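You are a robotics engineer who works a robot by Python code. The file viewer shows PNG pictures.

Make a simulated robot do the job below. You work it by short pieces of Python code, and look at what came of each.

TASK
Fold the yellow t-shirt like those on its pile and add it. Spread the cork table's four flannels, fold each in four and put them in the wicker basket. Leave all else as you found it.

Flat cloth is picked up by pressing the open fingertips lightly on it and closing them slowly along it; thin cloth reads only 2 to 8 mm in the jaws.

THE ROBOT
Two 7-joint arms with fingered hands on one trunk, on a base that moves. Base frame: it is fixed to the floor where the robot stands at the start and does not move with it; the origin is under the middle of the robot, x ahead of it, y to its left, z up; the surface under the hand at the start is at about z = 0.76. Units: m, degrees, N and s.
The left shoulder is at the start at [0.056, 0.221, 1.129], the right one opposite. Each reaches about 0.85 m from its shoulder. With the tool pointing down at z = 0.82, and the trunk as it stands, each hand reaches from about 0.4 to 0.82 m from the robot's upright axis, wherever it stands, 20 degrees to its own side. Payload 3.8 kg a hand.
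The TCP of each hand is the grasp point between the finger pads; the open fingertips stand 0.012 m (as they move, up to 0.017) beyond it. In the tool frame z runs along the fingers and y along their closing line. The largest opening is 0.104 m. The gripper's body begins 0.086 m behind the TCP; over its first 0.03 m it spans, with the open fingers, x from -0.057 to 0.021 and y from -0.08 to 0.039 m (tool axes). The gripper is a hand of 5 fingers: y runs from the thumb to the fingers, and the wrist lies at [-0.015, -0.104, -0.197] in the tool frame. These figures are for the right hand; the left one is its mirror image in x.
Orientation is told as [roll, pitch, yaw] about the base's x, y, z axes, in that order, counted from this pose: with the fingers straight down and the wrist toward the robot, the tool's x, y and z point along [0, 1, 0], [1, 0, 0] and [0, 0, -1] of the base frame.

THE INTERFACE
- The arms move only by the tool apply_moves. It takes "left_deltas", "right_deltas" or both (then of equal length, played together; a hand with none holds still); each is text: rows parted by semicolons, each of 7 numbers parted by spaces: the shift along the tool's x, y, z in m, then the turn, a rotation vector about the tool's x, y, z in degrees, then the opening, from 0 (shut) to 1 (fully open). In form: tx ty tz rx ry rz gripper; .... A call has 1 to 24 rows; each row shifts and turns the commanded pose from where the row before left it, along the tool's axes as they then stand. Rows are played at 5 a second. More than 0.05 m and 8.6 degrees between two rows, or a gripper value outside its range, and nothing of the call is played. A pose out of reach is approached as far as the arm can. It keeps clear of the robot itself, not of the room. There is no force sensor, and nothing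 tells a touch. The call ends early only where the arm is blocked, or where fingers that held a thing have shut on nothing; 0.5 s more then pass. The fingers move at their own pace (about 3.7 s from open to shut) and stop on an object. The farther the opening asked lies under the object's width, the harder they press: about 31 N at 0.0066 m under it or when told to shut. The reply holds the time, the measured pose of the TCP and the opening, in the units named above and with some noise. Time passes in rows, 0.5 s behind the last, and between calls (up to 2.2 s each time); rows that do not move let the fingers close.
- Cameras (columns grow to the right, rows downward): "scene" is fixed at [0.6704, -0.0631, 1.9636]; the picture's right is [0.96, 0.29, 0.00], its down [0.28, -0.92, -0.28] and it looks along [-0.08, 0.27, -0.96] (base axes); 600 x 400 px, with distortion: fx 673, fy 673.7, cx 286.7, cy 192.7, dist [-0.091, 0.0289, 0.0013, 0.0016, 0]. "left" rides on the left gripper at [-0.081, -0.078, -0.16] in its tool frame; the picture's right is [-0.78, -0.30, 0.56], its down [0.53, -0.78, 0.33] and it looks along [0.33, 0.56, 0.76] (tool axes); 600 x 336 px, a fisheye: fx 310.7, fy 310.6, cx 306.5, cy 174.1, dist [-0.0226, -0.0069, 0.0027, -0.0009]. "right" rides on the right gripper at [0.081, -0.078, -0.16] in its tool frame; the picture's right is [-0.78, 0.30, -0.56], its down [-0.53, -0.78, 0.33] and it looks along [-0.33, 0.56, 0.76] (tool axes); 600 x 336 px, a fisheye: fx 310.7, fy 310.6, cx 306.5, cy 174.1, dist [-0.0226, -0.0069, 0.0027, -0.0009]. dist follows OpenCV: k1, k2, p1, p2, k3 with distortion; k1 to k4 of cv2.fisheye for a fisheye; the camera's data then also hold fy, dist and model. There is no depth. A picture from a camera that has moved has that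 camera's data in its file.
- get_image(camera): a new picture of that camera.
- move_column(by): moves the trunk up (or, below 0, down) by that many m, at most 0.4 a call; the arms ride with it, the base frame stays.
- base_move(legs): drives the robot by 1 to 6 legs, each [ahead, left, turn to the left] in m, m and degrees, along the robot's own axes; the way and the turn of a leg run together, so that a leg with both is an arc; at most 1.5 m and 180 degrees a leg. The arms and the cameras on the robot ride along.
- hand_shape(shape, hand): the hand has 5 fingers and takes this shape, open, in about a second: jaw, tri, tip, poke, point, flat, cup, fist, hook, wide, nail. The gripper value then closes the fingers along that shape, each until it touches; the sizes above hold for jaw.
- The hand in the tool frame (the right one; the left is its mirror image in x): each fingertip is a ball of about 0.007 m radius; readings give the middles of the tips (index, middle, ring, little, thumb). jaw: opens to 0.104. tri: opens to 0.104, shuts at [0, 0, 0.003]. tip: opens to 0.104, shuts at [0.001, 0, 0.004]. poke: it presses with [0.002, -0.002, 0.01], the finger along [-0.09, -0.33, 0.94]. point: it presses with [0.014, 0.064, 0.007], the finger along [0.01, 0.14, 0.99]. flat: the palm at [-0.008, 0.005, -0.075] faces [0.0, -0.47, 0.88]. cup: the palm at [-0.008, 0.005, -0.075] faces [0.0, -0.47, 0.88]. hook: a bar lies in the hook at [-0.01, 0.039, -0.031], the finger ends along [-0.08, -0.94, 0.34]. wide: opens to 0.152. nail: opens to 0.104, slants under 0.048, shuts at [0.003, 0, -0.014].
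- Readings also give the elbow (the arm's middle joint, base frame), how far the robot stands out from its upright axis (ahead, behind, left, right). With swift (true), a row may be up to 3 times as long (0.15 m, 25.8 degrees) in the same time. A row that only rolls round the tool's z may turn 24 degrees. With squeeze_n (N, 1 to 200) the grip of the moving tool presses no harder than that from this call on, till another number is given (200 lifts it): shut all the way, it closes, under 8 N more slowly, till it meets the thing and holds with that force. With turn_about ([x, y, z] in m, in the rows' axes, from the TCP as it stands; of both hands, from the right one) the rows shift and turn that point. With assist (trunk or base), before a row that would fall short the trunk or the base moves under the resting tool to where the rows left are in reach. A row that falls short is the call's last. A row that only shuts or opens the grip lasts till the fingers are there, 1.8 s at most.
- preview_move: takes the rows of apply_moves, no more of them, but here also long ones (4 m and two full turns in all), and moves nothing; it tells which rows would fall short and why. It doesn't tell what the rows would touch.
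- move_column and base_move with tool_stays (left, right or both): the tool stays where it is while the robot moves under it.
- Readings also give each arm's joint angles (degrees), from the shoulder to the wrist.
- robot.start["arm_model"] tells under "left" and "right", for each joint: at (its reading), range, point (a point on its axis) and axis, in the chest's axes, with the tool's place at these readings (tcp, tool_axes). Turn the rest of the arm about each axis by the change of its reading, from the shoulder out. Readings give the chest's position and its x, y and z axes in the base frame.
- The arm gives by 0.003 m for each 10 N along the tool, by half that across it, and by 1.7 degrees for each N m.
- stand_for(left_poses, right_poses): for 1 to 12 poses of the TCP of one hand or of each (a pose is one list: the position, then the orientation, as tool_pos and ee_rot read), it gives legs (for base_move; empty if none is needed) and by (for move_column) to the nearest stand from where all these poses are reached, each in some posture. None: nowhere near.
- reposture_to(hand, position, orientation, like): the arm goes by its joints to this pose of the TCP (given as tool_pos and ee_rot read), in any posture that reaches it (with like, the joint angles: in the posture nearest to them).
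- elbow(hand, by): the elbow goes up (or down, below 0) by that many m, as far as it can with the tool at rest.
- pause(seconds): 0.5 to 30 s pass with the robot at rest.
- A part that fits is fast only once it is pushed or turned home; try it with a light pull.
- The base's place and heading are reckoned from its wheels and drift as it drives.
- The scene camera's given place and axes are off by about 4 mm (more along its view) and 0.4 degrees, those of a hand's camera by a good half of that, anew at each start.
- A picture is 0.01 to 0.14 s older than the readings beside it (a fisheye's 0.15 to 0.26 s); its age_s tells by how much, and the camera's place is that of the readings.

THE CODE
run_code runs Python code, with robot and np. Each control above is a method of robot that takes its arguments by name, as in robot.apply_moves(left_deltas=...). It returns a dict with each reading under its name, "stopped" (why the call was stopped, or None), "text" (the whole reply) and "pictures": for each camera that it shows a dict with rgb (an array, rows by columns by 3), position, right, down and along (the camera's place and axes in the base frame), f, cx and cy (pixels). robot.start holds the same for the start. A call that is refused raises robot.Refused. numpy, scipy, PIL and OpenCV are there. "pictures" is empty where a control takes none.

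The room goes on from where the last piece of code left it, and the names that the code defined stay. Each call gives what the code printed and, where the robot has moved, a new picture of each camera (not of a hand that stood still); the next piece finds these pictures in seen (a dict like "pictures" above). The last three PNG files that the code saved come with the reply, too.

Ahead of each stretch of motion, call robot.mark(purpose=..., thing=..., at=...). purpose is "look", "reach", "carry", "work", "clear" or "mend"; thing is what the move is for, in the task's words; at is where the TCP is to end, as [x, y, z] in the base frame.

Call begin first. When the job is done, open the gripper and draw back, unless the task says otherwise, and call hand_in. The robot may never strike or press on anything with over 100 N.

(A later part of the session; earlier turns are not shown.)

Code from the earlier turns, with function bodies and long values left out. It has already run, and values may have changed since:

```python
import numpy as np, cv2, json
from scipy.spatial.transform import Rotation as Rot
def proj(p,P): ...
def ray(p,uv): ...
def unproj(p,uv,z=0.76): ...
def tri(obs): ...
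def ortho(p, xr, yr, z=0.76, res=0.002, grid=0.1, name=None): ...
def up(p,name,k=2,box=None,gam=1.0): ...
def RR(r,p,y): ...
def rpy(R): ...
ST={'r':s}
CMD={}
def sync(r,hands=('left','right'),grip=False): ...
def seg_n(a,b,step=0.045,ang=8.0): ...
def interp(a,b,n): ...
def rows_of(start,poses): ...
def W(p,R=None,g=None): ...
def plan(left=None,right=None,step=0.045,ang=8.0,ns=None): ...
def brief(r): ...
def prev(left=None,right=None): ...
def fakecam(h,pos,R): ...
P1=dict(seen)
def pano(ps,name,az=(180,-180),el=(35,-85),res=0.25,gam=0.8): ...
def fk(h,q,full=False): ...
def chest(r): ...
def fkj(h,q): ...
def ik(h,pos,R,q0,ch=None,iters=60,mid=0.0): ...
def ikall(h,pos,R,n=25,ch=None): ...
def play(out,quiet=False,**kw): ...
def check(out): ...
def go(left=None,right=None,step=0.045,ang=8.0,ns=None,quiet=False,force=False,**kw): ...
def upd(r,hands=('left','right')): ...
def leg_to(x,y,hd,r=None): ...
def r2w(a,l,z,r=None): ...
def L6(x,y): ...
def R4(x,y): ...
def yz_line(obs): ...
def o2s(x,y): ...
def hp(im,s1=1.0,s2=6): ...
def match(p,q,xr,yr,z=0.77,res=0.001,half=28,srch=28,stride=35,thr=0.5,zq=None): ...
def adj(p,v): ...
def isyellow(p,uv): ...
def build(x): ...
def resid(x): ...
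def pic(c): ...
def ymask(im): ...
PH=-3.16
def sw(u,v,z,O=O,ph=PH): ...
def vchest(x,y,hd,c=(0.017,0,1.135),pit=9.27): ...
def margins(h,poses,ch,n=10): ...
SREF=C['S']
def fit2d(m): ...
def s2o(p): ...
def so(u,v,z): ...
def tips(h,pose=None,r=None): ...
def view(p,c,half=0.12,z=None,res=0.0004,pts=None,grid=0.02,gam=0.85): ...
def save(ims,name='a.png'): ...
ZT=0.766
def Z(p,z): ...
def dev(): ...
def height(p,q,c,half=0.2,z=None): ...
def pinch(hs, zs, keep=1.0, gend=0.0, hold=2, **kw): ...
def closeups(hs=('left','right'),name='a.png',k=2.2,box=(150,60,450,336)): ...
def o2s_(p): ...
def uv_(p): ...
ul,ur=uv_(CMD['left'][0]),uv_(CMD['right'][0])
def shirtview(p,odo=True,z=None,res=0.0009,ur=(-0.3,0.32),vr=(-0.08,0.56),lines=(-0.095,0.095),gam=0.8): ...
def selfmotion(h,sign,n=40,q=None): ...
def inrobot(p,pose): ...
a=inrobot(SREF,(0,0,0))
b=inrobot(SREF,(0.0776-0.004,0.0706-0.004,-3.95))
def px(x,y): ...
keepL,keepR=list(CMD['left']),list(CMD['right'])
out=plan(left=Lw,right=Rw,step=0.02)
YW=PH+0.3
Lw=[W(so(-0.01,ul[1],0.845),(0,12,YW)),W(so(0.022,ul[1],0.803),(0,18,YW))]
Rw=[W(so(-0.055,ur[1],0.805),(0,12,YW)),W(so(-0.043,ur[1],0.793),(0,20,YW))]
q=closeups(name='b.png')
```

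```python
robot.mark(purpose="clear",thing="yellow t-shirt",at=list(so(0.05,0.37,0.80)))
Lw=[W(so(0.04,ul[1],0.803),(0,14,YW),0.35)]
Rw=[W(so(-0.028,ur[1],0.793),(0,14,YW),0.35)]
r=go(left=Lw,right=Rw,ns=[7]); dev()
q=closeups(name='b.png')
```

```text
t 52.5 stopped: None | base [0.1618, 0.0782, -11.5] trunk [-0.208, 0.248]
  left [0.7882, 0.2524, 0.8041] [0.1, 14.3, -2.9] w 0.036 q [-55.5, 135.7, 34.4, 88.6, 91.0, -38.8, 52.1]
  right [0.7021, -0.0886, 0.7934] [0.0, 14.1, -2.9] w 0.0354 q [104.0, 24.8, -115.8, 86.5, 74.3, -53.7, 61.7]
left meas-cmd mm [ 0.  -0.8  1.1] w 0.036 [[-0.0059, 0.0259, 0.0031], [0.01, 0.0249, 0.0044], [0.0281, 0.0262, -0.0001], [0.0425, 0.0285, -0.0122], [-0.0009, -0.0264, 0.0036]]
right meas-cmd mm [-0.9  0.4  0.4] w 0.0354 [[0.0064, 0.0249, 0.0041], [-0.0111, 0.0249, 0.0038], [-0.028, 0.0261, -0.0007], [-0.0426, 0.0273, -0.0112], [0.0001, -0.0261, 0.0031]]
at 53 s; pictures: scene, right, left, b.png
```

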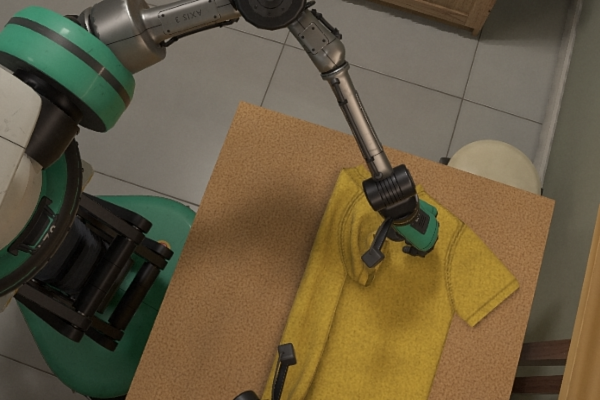

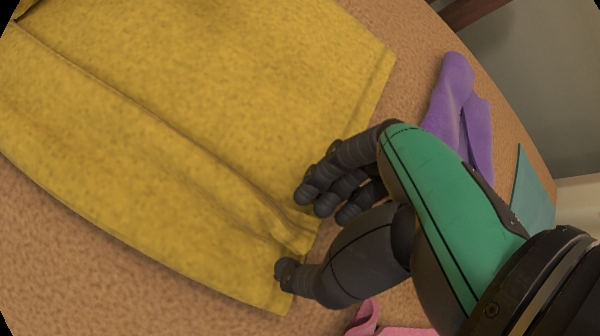

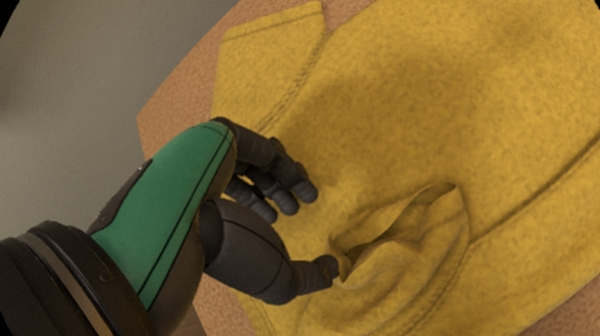

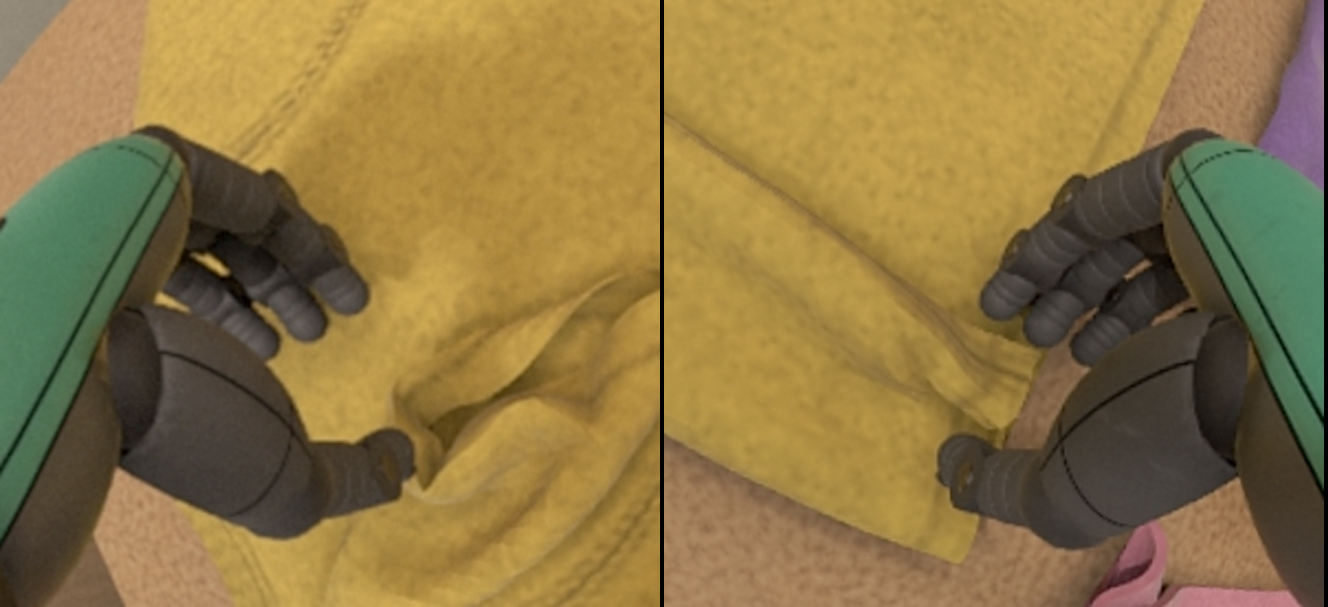

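```python
save([shirtview(q['left'],res=0.0005,ur=(-0.13,0.15),vr=(0.2,0.52)),shirtview(q['right'],res=0.0005,ur=(-0.13,0.15),vr=(-0.04,0.3))])
ch=chest(ST['r'])
for u in (0.20,0.22,0.24,0.255):
    print(u,margins('left',[(so(u,0.365,0.776),(0,0,YW)),(so(u,0.365,0.776),(0,-8,YW)),(so(u,0.365,0.776),(0,0,YW-25))],ch,8))
for u in (0.15,0.165):
    print(u,margins('right',[(so(u,0.025,0.776),(0,0,YW)),(so(u,0.025,0.776),(0,-8,YW))],ch,8))
prev(right=[W(so(0.165,0.025,0.776),(0,0,YW))],left=[W(so(0.255,0.365,0.776),(0,0,YW))])
```

```text
0.2 [(39, [63, 16, -15, 41, 17, -56, 8]), (51, [62, 31, -46, 53, 33, -46, 28]), (21, [75, 6, 41, 23, -9, -56, -45])]
0.22 [(18, [76, 15, -32, 20, 32, -46, 6]), (40, [69, 28, -54, 42, 40, -41, 25]), None]
0.24 [None, (21, [75, 0, 50, 23, -34, -37, -15]), None]
0.255 [None, None, None]
0.15 [None, (26, [73, 3, -64, 40, 31, -44, 35])]
0.165 [None, (19, [74, -4, -55, 26, 29, -40, 26])]
left hand would fall short: row 1 (row 1: joint 1, 2 at its end (1 is at the shoulder); short by 0.126 m and 8.0 degrees; the last pose is in reach with the trunk moved by -0.15 m; with assist the robot looks for a place from which the rows are in reach)
right hand would fall short: row 1 (row 1: the arm is stretched; short by 0.019 m and 1.0 degrees; the last pose is in reach with the trunk moved by -0.15 m; with assist the robot looks for a place from which the rows are in reach)
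left fingertips at the last pose, as now bent (base frame): [[1.027, 0.23, 0.773], [1.028, 0.247, 0.773], [1.03, 0.264, 0.777], [1.033, 0.278, 0.789], [0.976, 0.238, 0.774]]
right fingertips at the last pose, as now bent (base frame): [[0.92, -0.092, 0.773], [0.919, -0.109, 0.773], [0.92, -0.126, 0.777], [0.921, -0.141, 0.789], [0.869, -0.096, 0.774]]
at 53 s; pictures: scene, a.png
```

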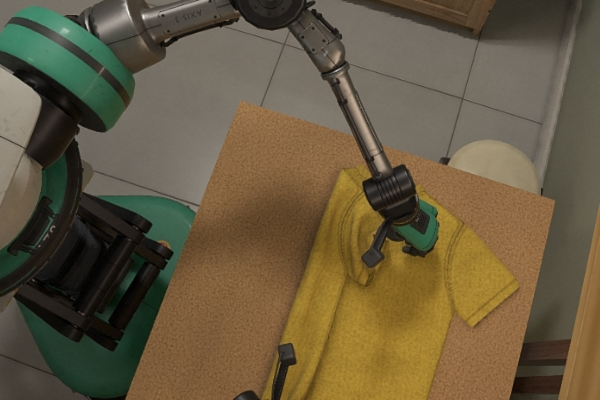

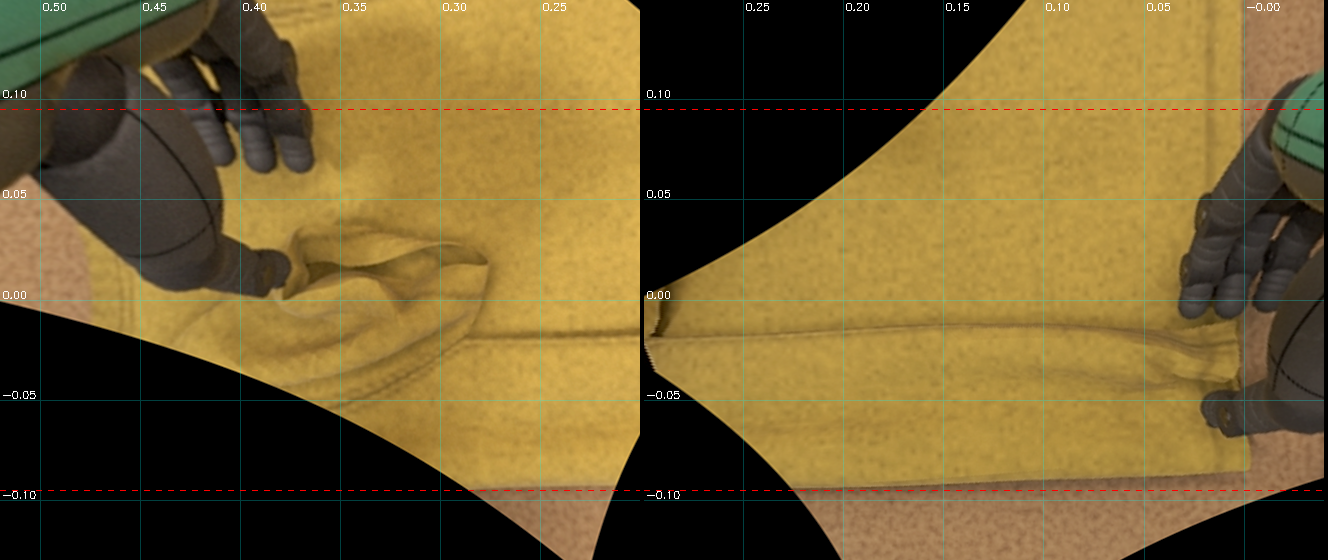

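```python
robot.mark(purpose="work",thing="yellow t-shirt",at=list(so(0.10,0.37,0.79)))
Lw=[W(so(0.005,0.366,0.806),(0,-8,YW)),W(so(0.005,0.366,0.789),(0,-10,YW)),W(so(0.095,0.366,0.787),(0,-10,YW)),W(so(0.11,0.366,0.86),(0,-10,YW),0.45)]
Rw=[W(so(-0.015,0.025,0.815),(0,5,YW)),W(so(0.0,0.025,0.83),(0,0,YW)),W(so(0.07,0.025,0.85),(0,-5,YW),0.45),W(so(0.09,0.025,0.86),(0,-8,YW),0.45)]
r=go(left=Lw,right=Rw,step=0.025)
q=closeups(name='b.png')
sc=pic('scene')
save([shirtview(sc,False),shirtview(q['left'])])
save([(255*(cv2.resize(p['rgb'][130:400,0:220],None,fx=3,fy=3,interpolation=cv2.INTER_CUBIC)/255.)**0.55).astype(np.uint8) for p in (P1['scene'],sc)],'c.png')
```

```text
t 55.2 stopped: None | base [0.1618, 0.0782, -11.5] trunk [-0.208, 0.248]
  left [0.8574, 0.2454, 0.8605] [0.1, -9.8, -2.9] w 0.0462 q [-48.8, 137.4, 28.0, 93.5, 50.0, -29.3, 91.2]
  right [0.8204, -0.0935, 0.8605] [0.0, -8.0, -2.9] w 0.0439 q [105.4, 19.9, -114.3, 75.7, 57.0, -43.7, 69.5]
at 55 s; pictures: scene, right, left, b.png, a.png, c.png
```

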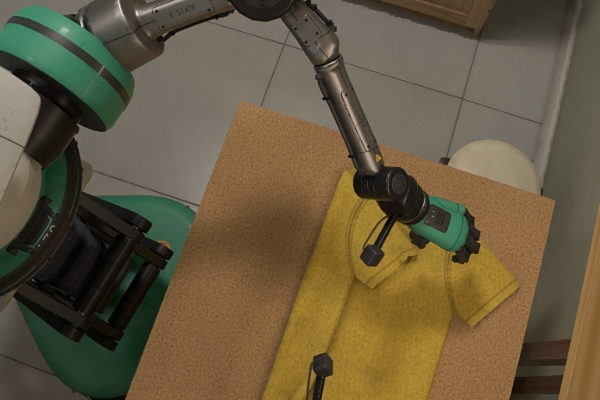

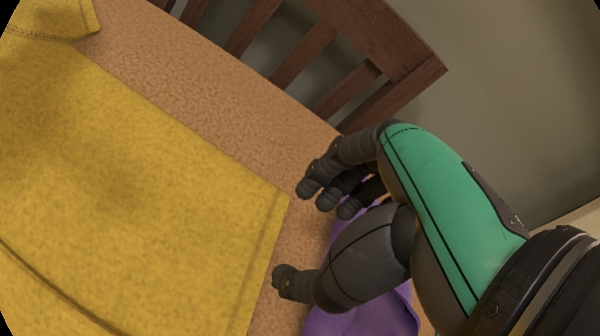

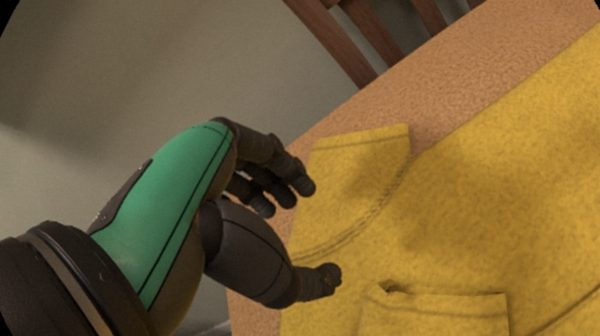

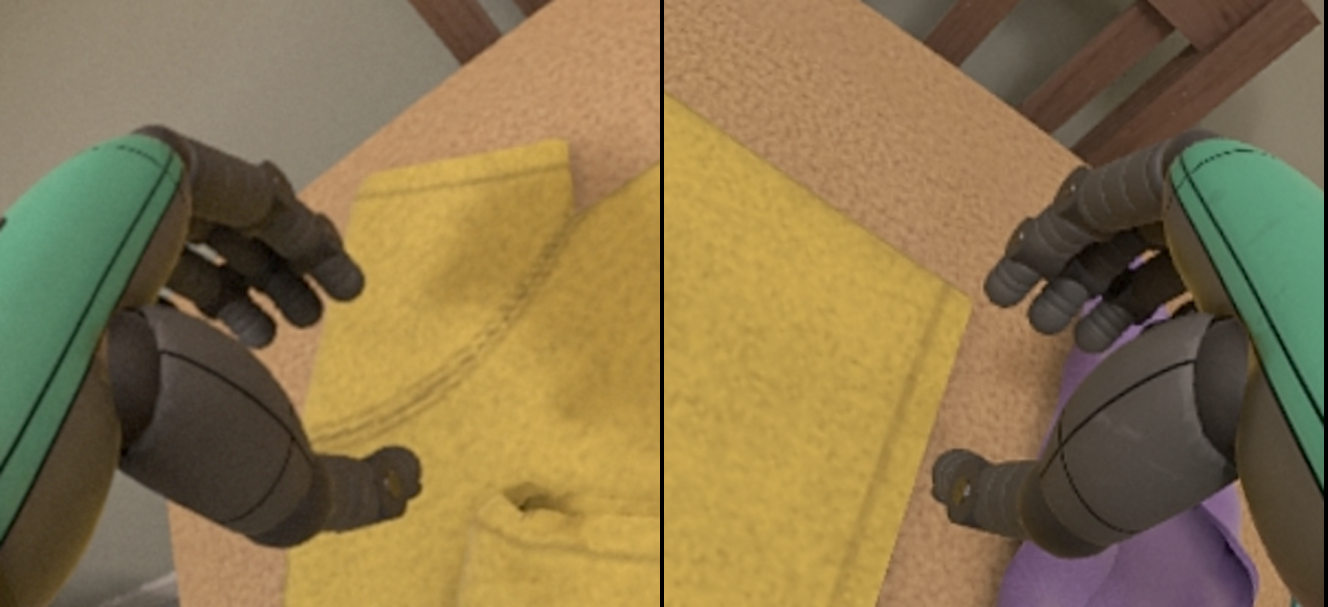

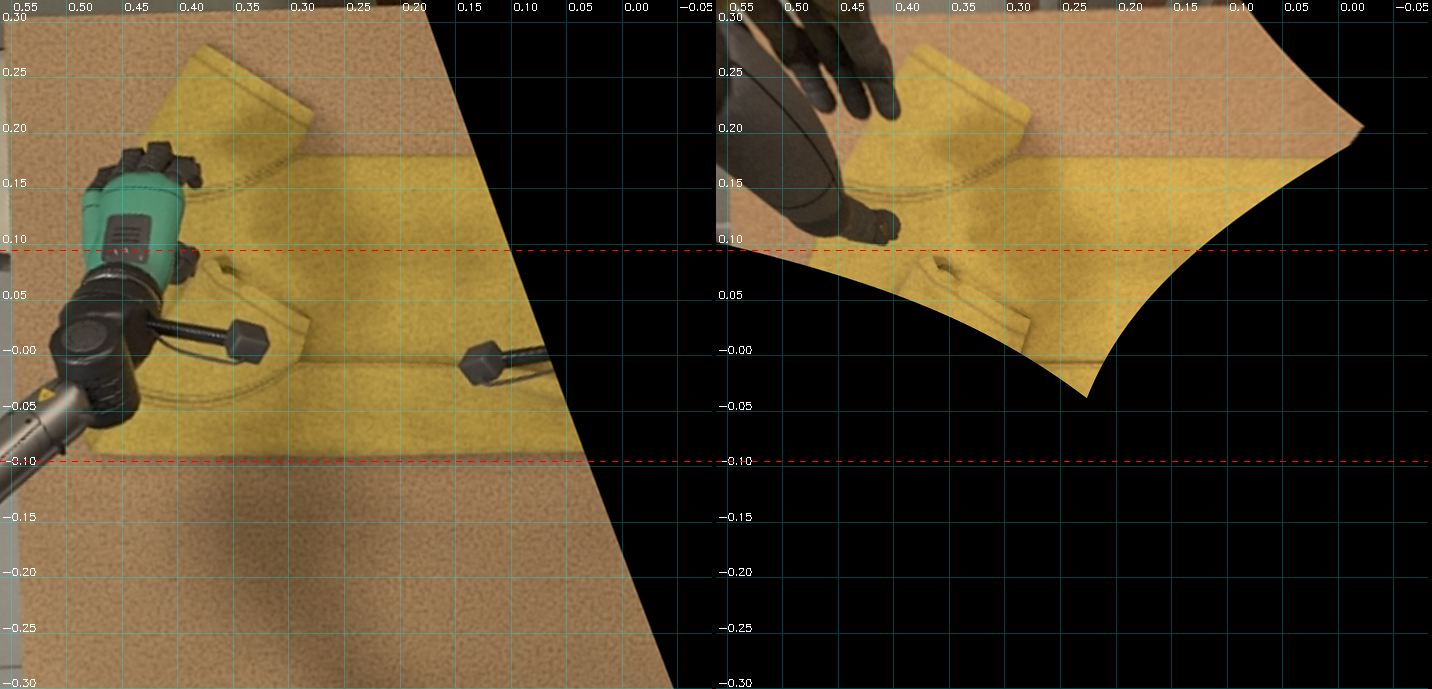

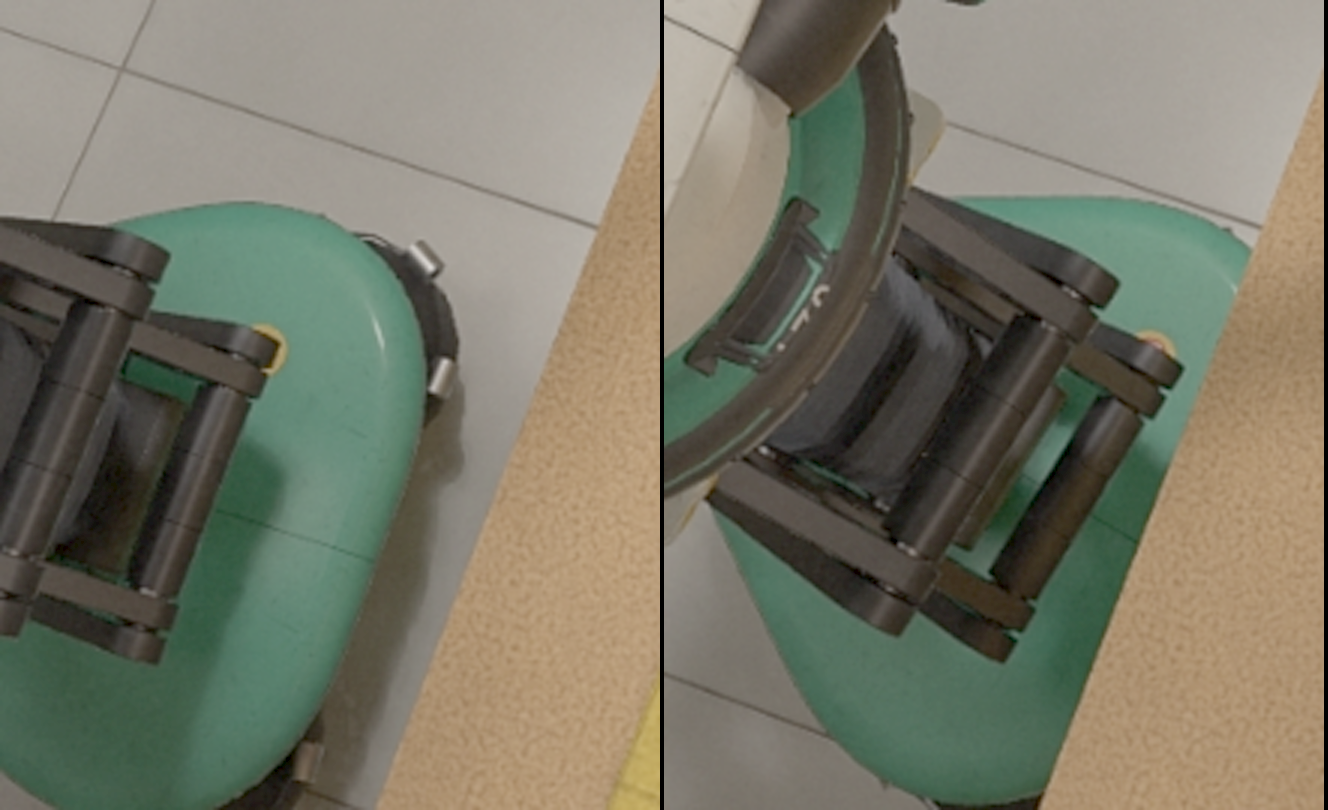

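```python
c3=inrobot(SREF,(0.1618-0.004,0.0782-0.005,-11.8))
for n,u,v,w in(('low knee L',(272,345),(1068-664,305),(1181-664,370)),('low knee R',(158,662),(932-664,615),(1002-664,662)),('upper L',(168,258),(983-664,208),(1117-664,283))):
    print(n,tri([(a,px(*u)),(b,px(*v)),(c3,px(*w))]))
for u in (0.24,0.255,0.27,0.29,0.31):
    t=robot.preview_move(left_deltas=rows_of(CMD['left'],[[so(u,0.365,0.776),RR(0,0,YW),0.45]])[0])['text']; print(u,t.split('\n')[0][-170:])
```

```text
low knee L (array([0.19043637, 0.10850901, 0.56246182]), [array([-0. , -0.9]), array([-0.4,  0.2]), array([0.3, 0.9])])
low knee R (array([ 0.16697311, -0.1282896 ,  0.47544965]), [array([-0.1,  0.1]), array([-0.6,  0.4]), array([ 0.8, -0.2])])
upper L (array([0.17880781, 0.11560455, 0.77225032]), [array([-0.5, -1.4]), array([0.1, 0.8]), array([0.3, 0.8])])
0.24 r); short by 0.076 m and 4.0 degrees; the last pose is in reach with the trunk moved by -0.15 m; with assist the robot looks for a place from which the rows are in reach)
0.255 r); short by 0.088 m and 5.0 degrees; the last pose is in reach with the trunk moved by -0.15 m; with assist the robot looks for a place from which the rows are in reach)
0.27 er); short by 0.101 m and 6.0 degrees; the last pose is in reach with the trunk moved by -0.2 m; with assist the robot looks for a place from which the rows are in reach)
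0.29 r); short by 0.118 m and 6.0 degrees; the last pose is in reach with the trunk moved by -0.15 m; with assist the robot looks for a place from which the rows are in reach)
0.31 er); short by 0.135 m and 6.0 degrees; the last pose is in reach with the trunk moved by -0.2 m; with assist the robot looks for a place from which the rows are in reach)
at 55 s; pictures: scene
```

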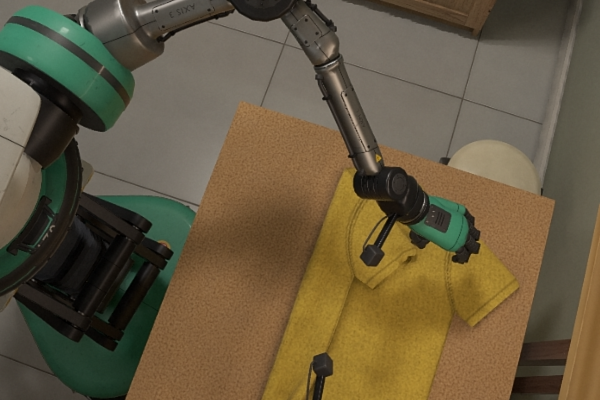

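```python
robot.mark(purpose="reach",thing="yellow t-shirt",at=list(so(0.255,0.365,0.776)))
r=upd(robot.move_column(by=-0.08,tool_stays='both')); print(r['chest position'],r['chest axes'],r['stands out'])
sc2=pic('scene')
save([(255*(cv2.resize(p['rgb'][130:400,0:220],None,fx=3,fy=3,interpolation=cv2.INTER_CUBIC)/255.)**0.55).astype(np.uint8) for p in (sc,sc2)],'c.png')
```

```text
t 57.1 stopped: None | base [0.1617, 0.0782, -11.5] trunk [-0.128, 0.328]
  left [0.8573, 0.2445, 0.8615] [0.1, -10.1, -3.0] w 0.0462 q [-23.1, 132.2, 24.1, 104.6, 64.2, -35.3, 77.3]
  right [0.8201, -0.0934, 0.8618] [0.1, -8.1, -2.7] w 0.0442 q [121.6, 26.3, -109.2, 88.1, 62.9, -53.4, 67.0]
[0.2117, 0.065, 1.0465] [[0.9407, -0.1955, -0.2773], [0.2035, 0.9791, 0.0], [0.2715, -0.0564, 0.9608]] [0.74, 0.36, 0.51, 0.4]
at 57 s; pictures: scene, c.png
```

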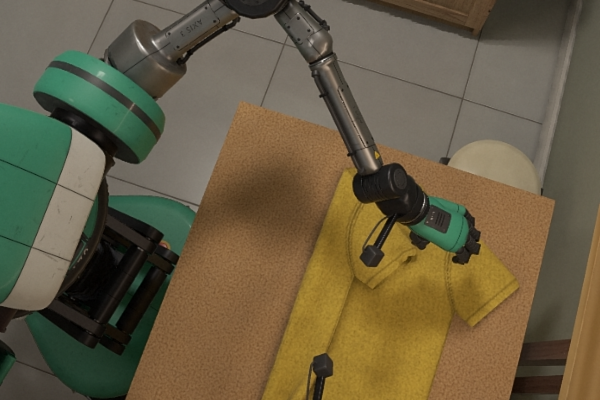

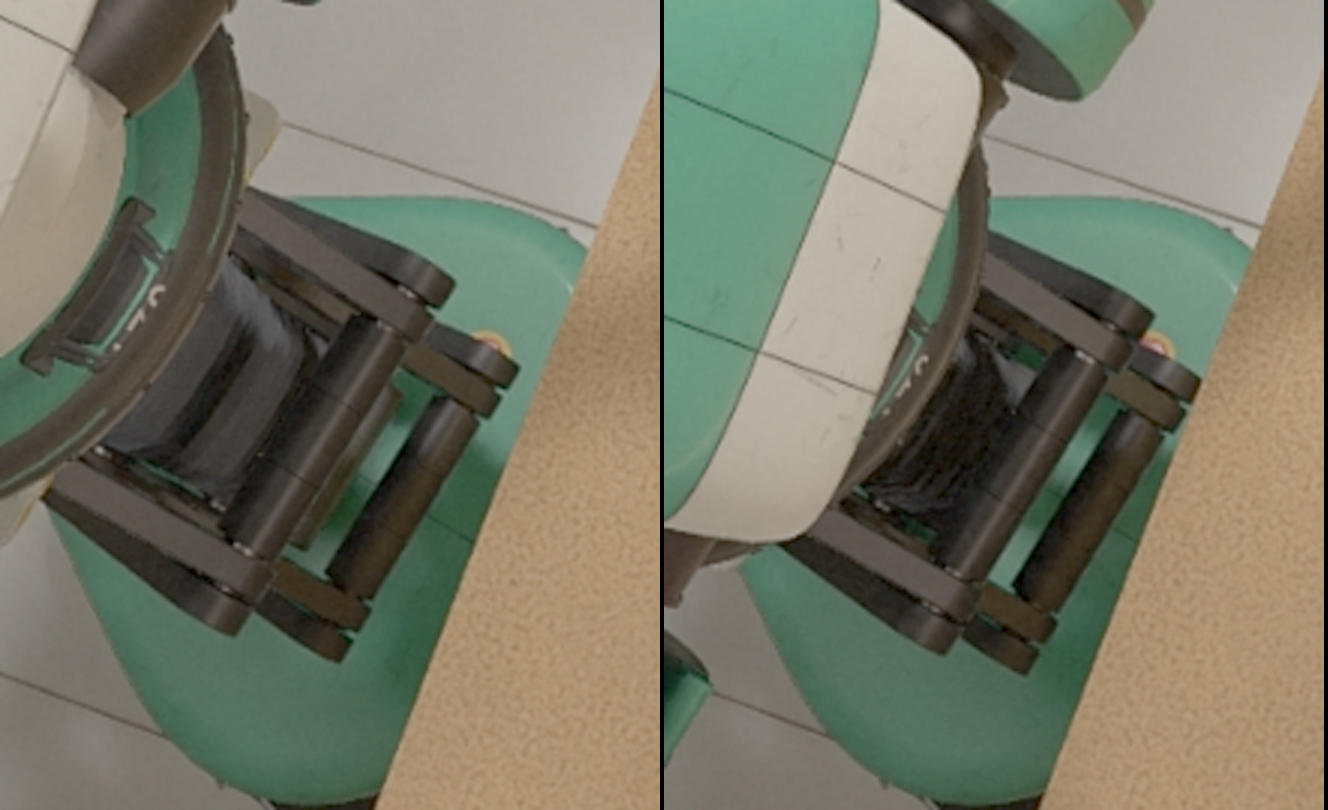

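```python
ch=chest(ST['r'])
for u in (0.24,0.255,0.265):
    print(u,margins('left',[(so(u,0.365,0.776),(0,0,YW)),(so(u,0.365,0.776),(0,-3,YW)),(so(u,0.365,0.83),(0,-8,YW))],ch,10))
for u in (0.16,0.17):
    print(u,margins('right',[(so(u,0.025,0.776),(0,0,YW)),(so(u,0.025,0.776),(0,-3,YW))],ch,10))
q={c:pic(c) for c in('left','right')}
save([shirtview(q['left'],res=0.0004,ur=(0.1,0.32),vr=(0.24,0.48),z=ZT+0.003),shirtview(q['right'],res=0.0004,ur=(0.05,0.27),vr=(-0.08,0.16),z=ZT+0.003)])
```

```text
0.24 [(44, [84, 30, -51, 46, 46, -61, 20]), (50, [85, 34, -59, 52, 49, -57, 25]), (55, [85, 38, -54, 61, 45, -60, 28])]
0.255 [(34, [90, 26, -56, 36, 51, -57, 16]), (41, [81, 25, -38, 43, 35, -59, 15]), (52, [88, 35, -56, 54, 47, -57, 25])]
0.265 [(23, [89, 2, 36, 25, -28, -57, -9]), (33, [81, 15, -13, 35, 16, -59, 5]), (47, [82, 25, -32, 49, 30, -61, 15])]
0.16 [(33, [100, 10, -90, 50, 63, -55, 40]), (35, [105, 12, -101, 55, 67, -49, 47])]
0.17 [(27, [89, 4, -64, 44, 43, -61, 30]), (32, [93, 9, -78, 50, 51, -56, 38])]
at 57 s; pictures: a.png
```

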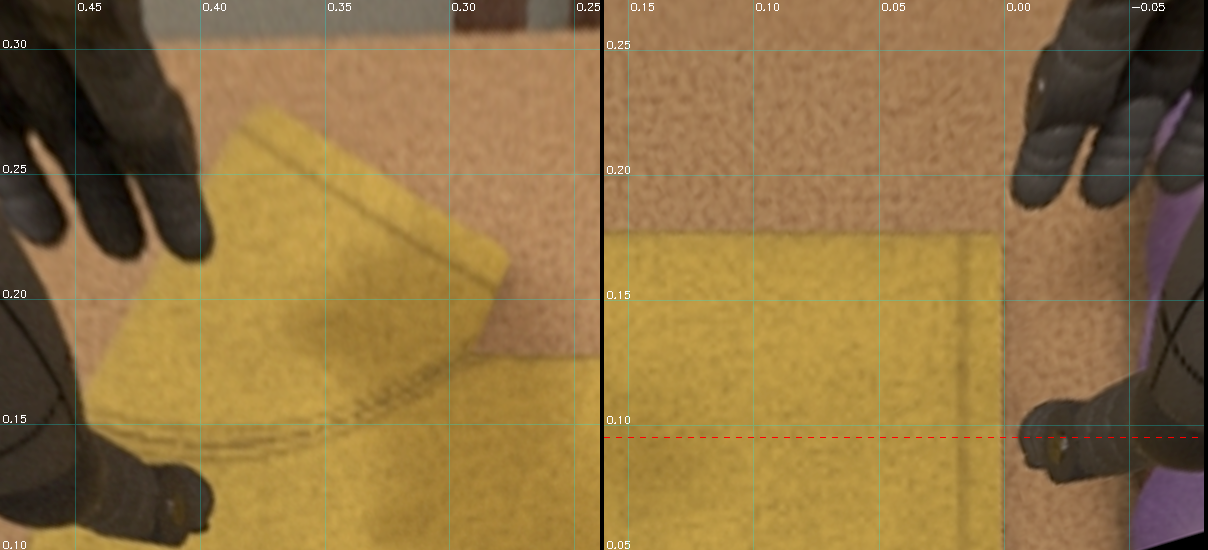

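```python
def jointpath(h,q1,n=8):
    q0=np.array(ST['r'][h+'_joint angles']); c,Rc=chest(ST['r'])
    for t in np.linspace(0,1,n+1):
        p,R,pts,_=fk(h,q0+(np.array(q1)-q0)*t,True); print((c+Rc@p).round(2),rpy(Rc@R).round(),'elbow',(c+Rc@pts[3]).round(2))
tg=so(0.235,0.368,0.86)
q1,e,m=ik('left',tg,(0,-8,YW),[95,50,-70,70,55,-55,35]); print(q1.round(),e,m); jointpath('left',q1)
```

```text
[ 96.  43. -71.  63.  56. -58.  33.] 3.958037376927457e-05 57.257575884813505
[0.86 0.24 0.86] [  0. -10.  -3.] elbow [0.48 0.45 1.18]
[0.88 0.39 0.92] [ -0. -17.  11.] elbow [0.43 0.5  1.17]
[0.87 0.51 0.92] [ -4. -18.  24.] elbow [0.39 0.53 1.13]
[0.85 0.57 0.89] [ -8. -14.  31.] elbow [0.38 0.55 1.08]
[0.86 0.57 0.83] [-11.  -9.  33.] elbow [0.39 0.55 1.02]
[0.88 0.52 0.79] [-13.  -5.  29.] elbow [0.42 0.53 0.98]
[0.92 0.43 0.77] [-13.  -3.  20.] elbow [0.47 0.5  0.96]
[0.95 0.33 0.8 ] [-9. -4.  9.] elbow [0.52 0.45 0.97]
[0.98 0.24 0.86] [ 0. -8. -3.] elbow [0.56 0.4  1.01]
at 57 s; pictures: none, as the robot has not moved
```

```python
tg=so(0.2,0.368,0.97)
q1,e,m=ik('left',tg,(0,-15,YW),[90,60,-60,80,55,-60,40]); print(q1.round(),e,m); jointpath('left',q1,6)
r=upd(robot.reposture_to(hand='left',position=list(tg),orientation=[0,-15,YW],like=[float(v) for v in q1]))
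```

```text
[ 98.  50. -61.  80.  51. -68.  36.] 2.447833018535571e-06 47.033820812867006
[0.86 0.24 0.86] [  0. -10.  -3.] elbow [0.48 0.45 1.18]
[0.88 0.41 0.93] [  0. -18.  13.] elbow [0.42 0.51 1.16]
[0.86 0.52 0.94] [ -4. -18.  25.] elbow [0.38 0.54 1.11]
[0.86 0.54 0.9 ] [ -9. -14.  29.] elbow [0.38 0.55 1.04]
[0.89 0.47 0.87] [-12. -10.  24.] elbow [0.42 0.54 0.99]
[0.93 0.36 0.89] [-10. -10.  12.] elbow [0.48 0.49 0.98]
[0.95 0.24 0.97] [ -0. -15.  -3.] elbow [0.54 0.44 1.02]
t 61.2 stopped: None | base [0.1618, 0.0782, -11.5] trunk [-0.128, 0.328]
  left [0.9483, 0.2435, 0.9695] [-0.1, -14.7, -2.8] w 0.0462 q [96.3, 49.6, -58.7, 80.1, 49.8, -69.0, 35.2]
  right [0.8206, -0.0934, 0.8601] [0.1, -8.0, -2.7] w 0.0442 q [121.6, 26.2, -109.5, 88.0, 63.0, -53.2, 67.1]
at 61 s; pictures: scene, left
```

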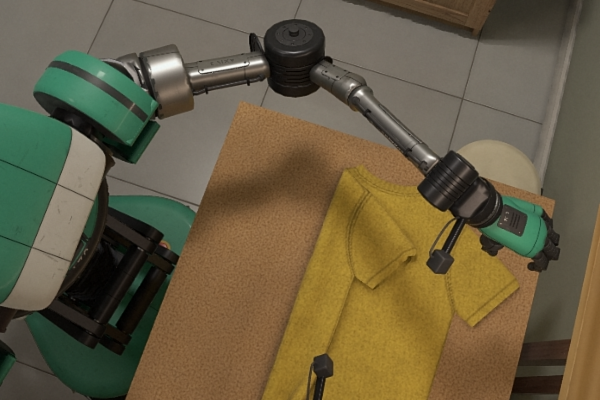

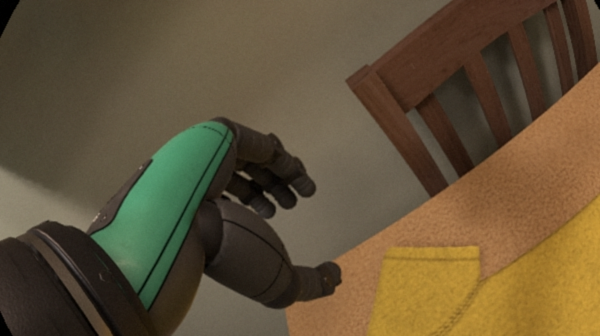

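```python
o=(0,-1.5,YW)
r=go(left=[W(so(0.245,0.368,0.85),(0,-5,YW),0.44),W(so(0.255,0.368,0.795),o)],right=[W(so(0.15,0.026,0.83),(0,-4,YW),0.42),W(so(0.158,0.026,0.795),o)],step=0.03)
def aim(hs=('left','right'),half=0.09,z=None,name='a.png',res=0.0003):
    q={c:pic(c) for c in hs}; save([view(q[h],CMD[h][0],pts=tips(h),half=half,res=res,z=z) for h in hs],name); return q
q=aim()
```

```text
t 63.3 stopped: None | base [0.1617, 0.0782, -11.5] trunk [-0.128, 0.328]
  left [1.0029, 0.24, 0.7958] [0.3, -1.8, -3.0] w 0.0459 q [91.4, 30.2, -62.1, 41.5, 54.0, -56.5, 19.6]
  right [0.8881, -0.0971, 0.7951] [-0.1, -1.5, -2.9] w 0.0439 q [109.3, 11.0, -105.8, 54.7, 74.4, -49.3, 45.7]
at 63 s; pictures: scene, right, left, a.png
```

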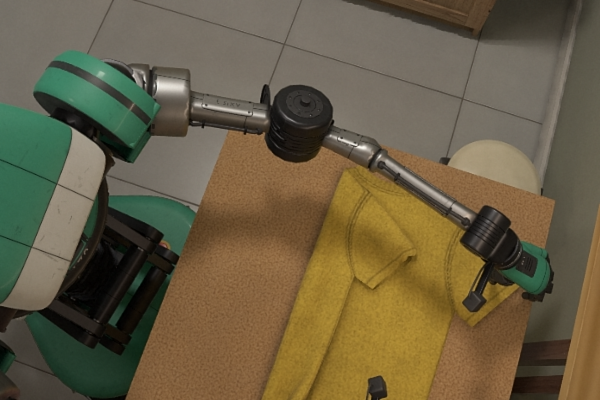

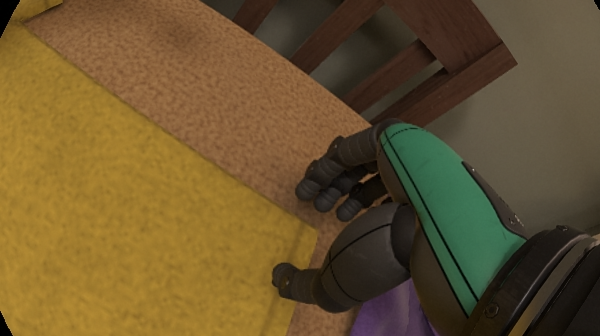

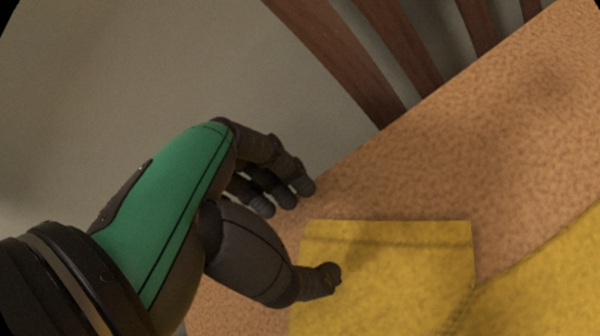

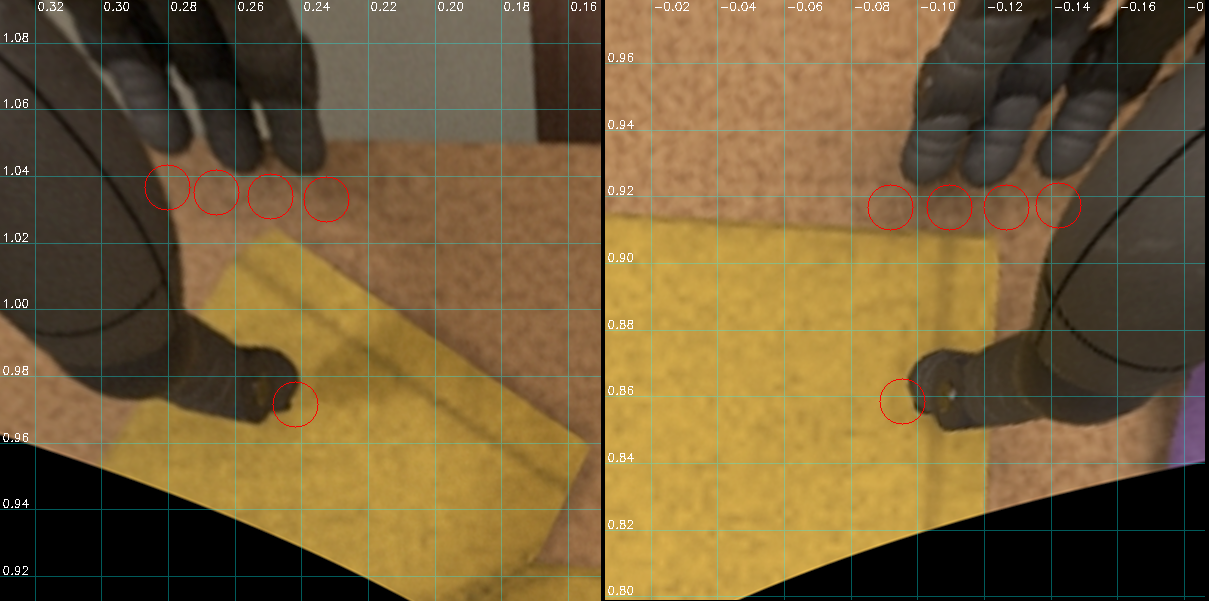

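```python
pl=CMD['left'][0]+[-0.006,0,0]; pr=CMD['right'][0]+[-0.001,0,0]
r=go(left=[W(Z(pl,0.7755))],right=[W(Z(pr,0.7755))],step=0.007,quiet=True); dev()
```

```text
left meas-cmd mm [ 0.2 -0.3  1.5] w 0.0456 [[-0.0059, 0.0302, 0.0043], [0.011, 0.0303, 0.0044], [0.0272, 0.0309, -0.0001], [0.042, 0.0318, -0.0118], [0.0, -0.0315, 0.0032]]
right meas-cmd mm [-0.7 -0.4  3.6] w 0.0439 [[0.0065, 0.0282, 0.0041], [-0.0112, 0.029, 0.004], [-0.0283, 0.03, -0.0001], [-0.0438, 0.0316, -0.0122], [0.0005, -0.029, 0.0029]]
at 64 s; pictures: scene, right, left
```

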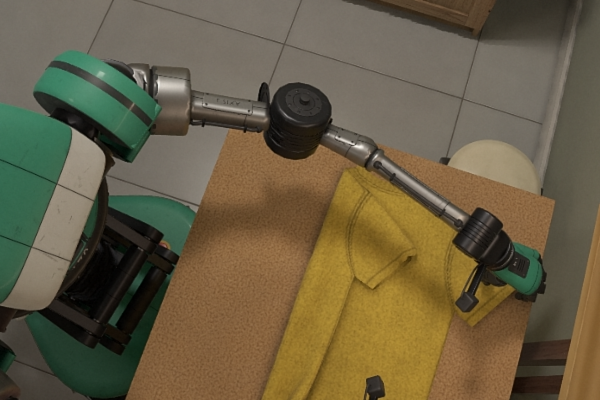

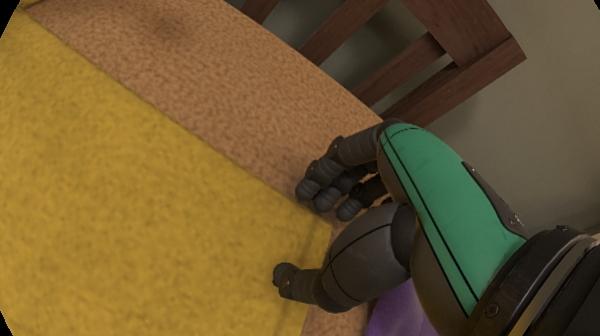

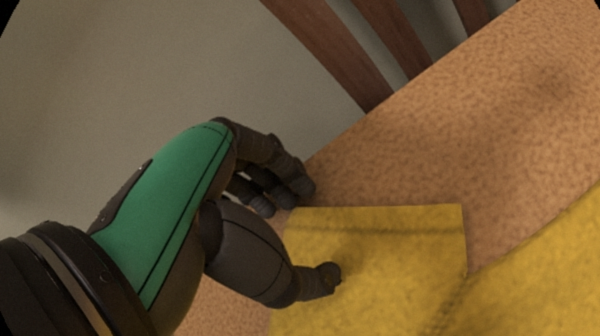

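```python
r=pinch(('left','right'),{'left':0.7755,'right':0.7772},keep=-0.8,hold=1,squeeze_n=10)
q=closeups()
```

```text
left meas-cmd mm [1.4 0.  0.9] w 0.0082 [[-0.0061, 0.0096, 0.0033], [0.0111, 0.0092, 0.0032], [0.0281, 0.0056, 0.0004], [0.0432, 0.0075, -0.0124], [-0.0011, -0.0046, -0.0001]]
right meas-cmd mm [-0.2 -0.6  1.1] w 0.0105 [[0.0062, 0.008, 0.0031], [-0.0105, 0.0114, 0.0029], [-0.0274, 0.0068, 0.0006], [-0.0436, 0.0096, -0.0119], [0.0009, -0.006, 0.0002]]
at 68 s; pictures: scene, right, left, a.png
```

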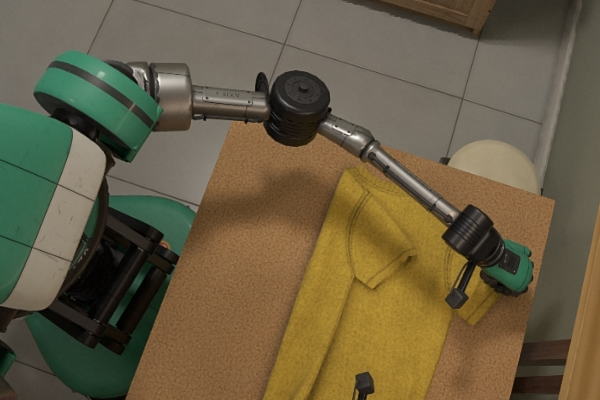

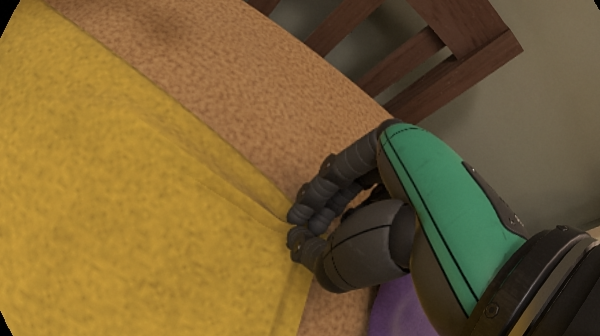

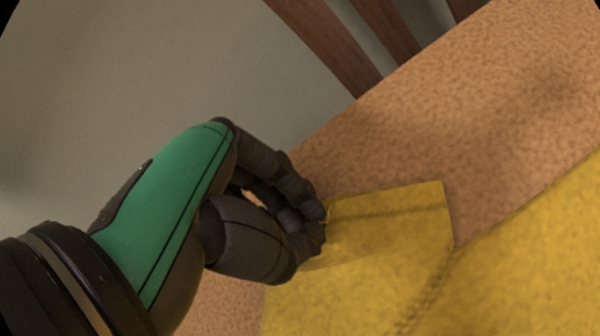

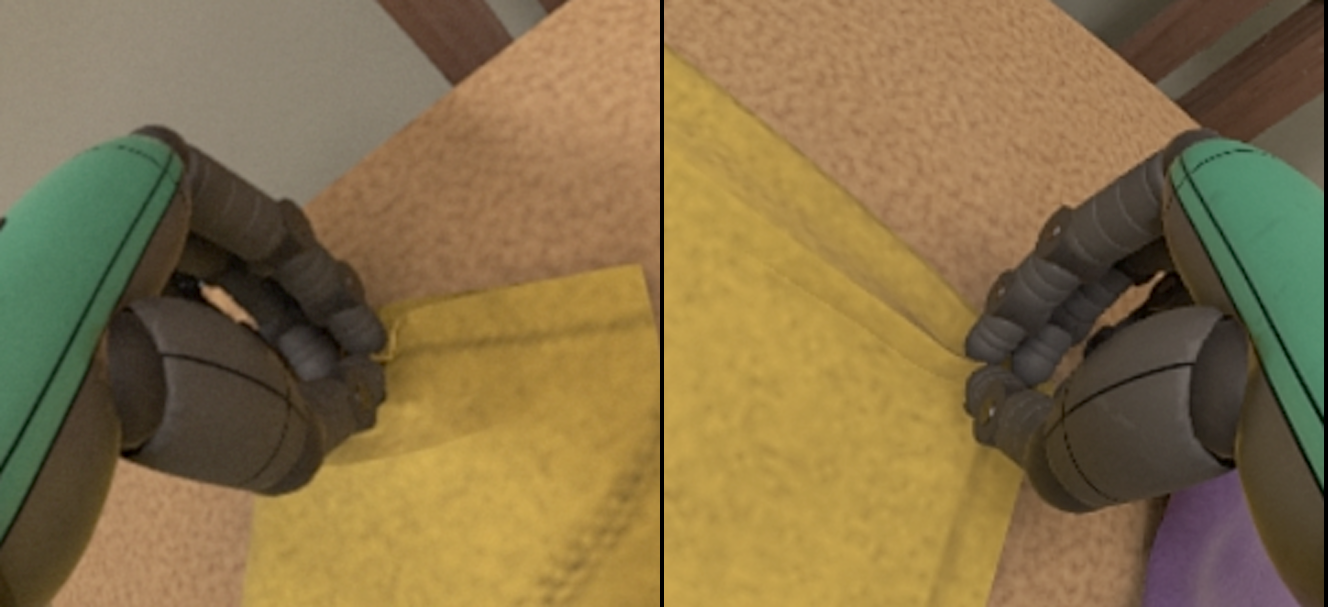

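```python
robot.mark(purpose="work",thing="yellow t-shirt",at=list(so(-0.03,0.368,0.80)))
ul,ur=uv_(CMD['left'][0]),uv_(CMD['right'][0]); print(ul,ur)
r=go(left=[W(so(ul[0]-0.008,ul[1],0.815))],right=[W(so(ur[0]-0.005,ur[1],0.80))],step=0.01,quiet=True); dev()
q=closeups()
```

```text
[0.23195147 0.36770063 0.7755    ] [0.14077725 0.0259501  0.7772    ]
left meas-cmd mm [0.4 0.4 0.7] w 0.0048 [[-0.0068, 0.0098, 0.0046], [0.0104, 0.0056, 0.0016], [0.0286, 0.0041, 0.0005], [0.0433, 0.0062, -0.0118], [0.0, -0.0016, 0.0013]]
right meas-cmd mm [-0.7 -0.4  0.8] w 0.0095 [[0.0062, 0.0076, 0.003], [-0.0098, 0.0093, 0.0019], [-0.0274, 0.0056, 0.0008], [-0.0424, 0.0073, -0.0122], [0.0008, -0.0049, -0.0003]]
at 69 s; pictures: scene, right, left, a.png
```

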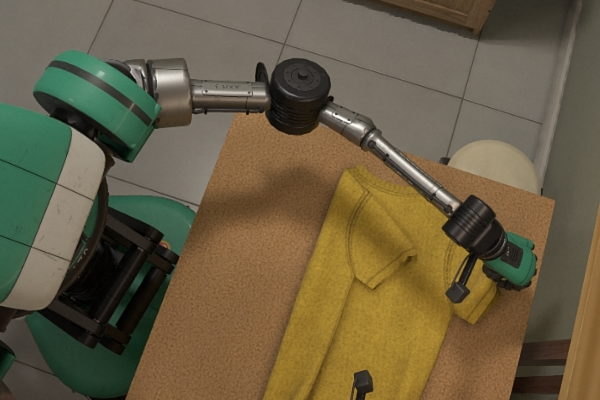

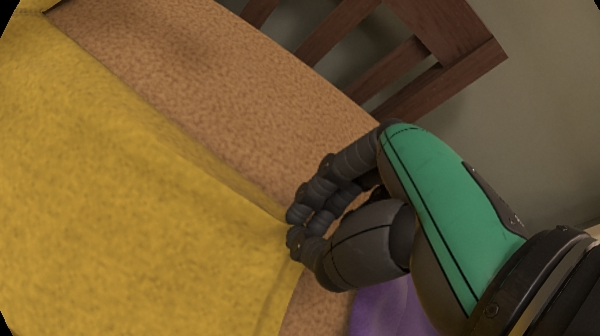

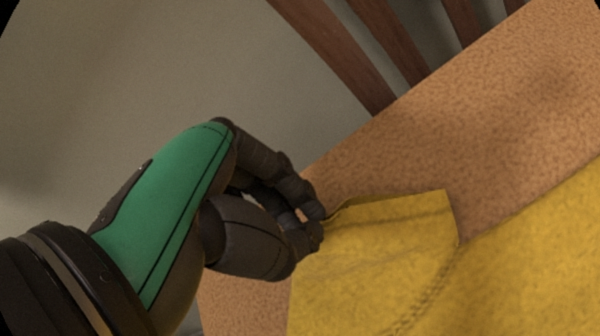

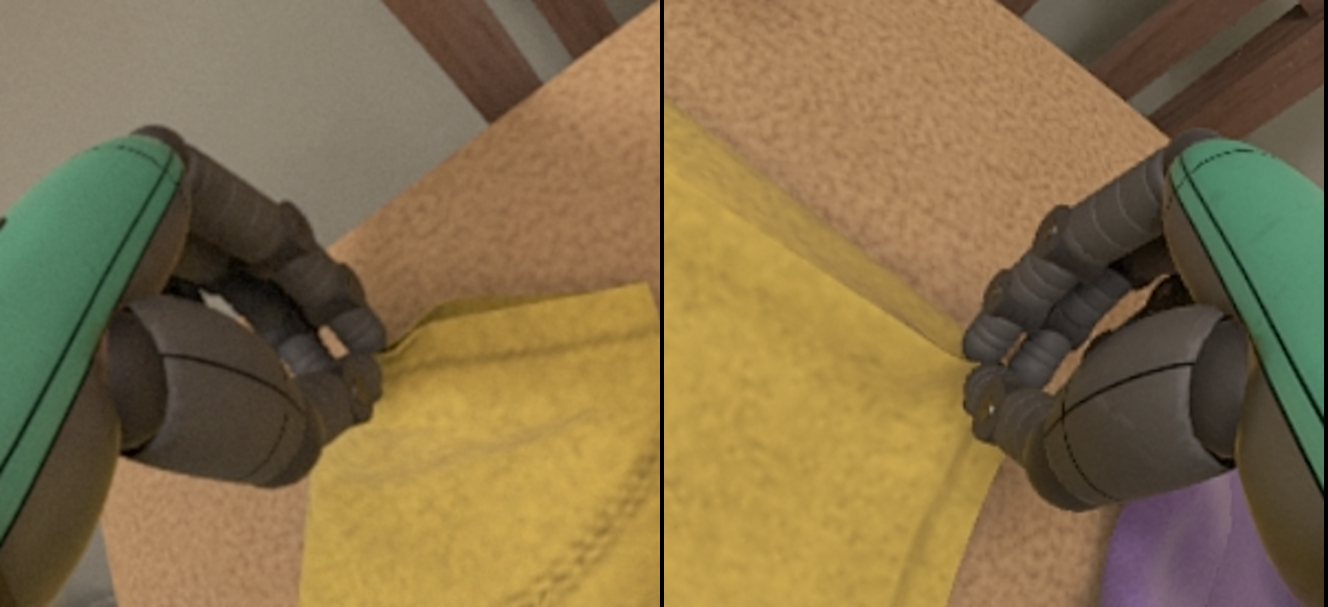

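```python
Lw=[W(so(0.185,ul[1],0.87),(0,-5,YW)),W(so(0.115,ul[1],0.905),(0,-10,YW)),W(so(0.05,ul[1],0.89),(0,-15,YW))]
Rw=[W(so(0.125,ur[1],0.812),(0,-5,YW)),W(so(0.102,ur[1],0.822),(0,-10,YW)),W(so(0.076,ur[1],0.818),(0,-15,YW))]
r=go(left=Lw,right=Rw,step=0.02); dev()
q=closeups(name='b.png')
save([shirtview(pic('scene'),False),shirtview(q['right'])])
```

```text
t 72.4 stopped: None | base [0.1618, 0.0782, -11.5] trunk [-0.128, 0.328]
  left [0.7983, 0.25, 0.8895] [0.0, -15.2, -2.8] w 0.0048 q [79.4, 75.9, -58.0, 122.4, 44.5, -67.8, 59.1]
  right [0.8065, -0.0926, 0.8186] [-0.2, -15.0, -3.1] w 0.0095 q [117.2, 29.6, -111.9, 97.0, 42.8, -52.7, 83.0]
left meas-cmd mm [ 0.2 -0.4 -0.5] w 0.0048 [[-0.0068, 0.0098, 0.0046], [0.0104, 0.0056, 0.0016], [0.0286, 0.0041, 0.0005], [0.0433, 0.0062, -0.0118], [0.0005, -0.0029, 0.0]]
right meas-cmd mm [-0.5 -0.3  0.6] w 0.0095 [[0.0062, 0.0076, 0.003], [-0.0109, 0.0084, 0.0021], [-0.0274, 0.0056, 0.0008], [-0.0424, 0.0073, -0.0122], [0.0008, -0.0049, -0.0003]]
at 73 s; pictures: scene, right, left, b.png, a.png
```

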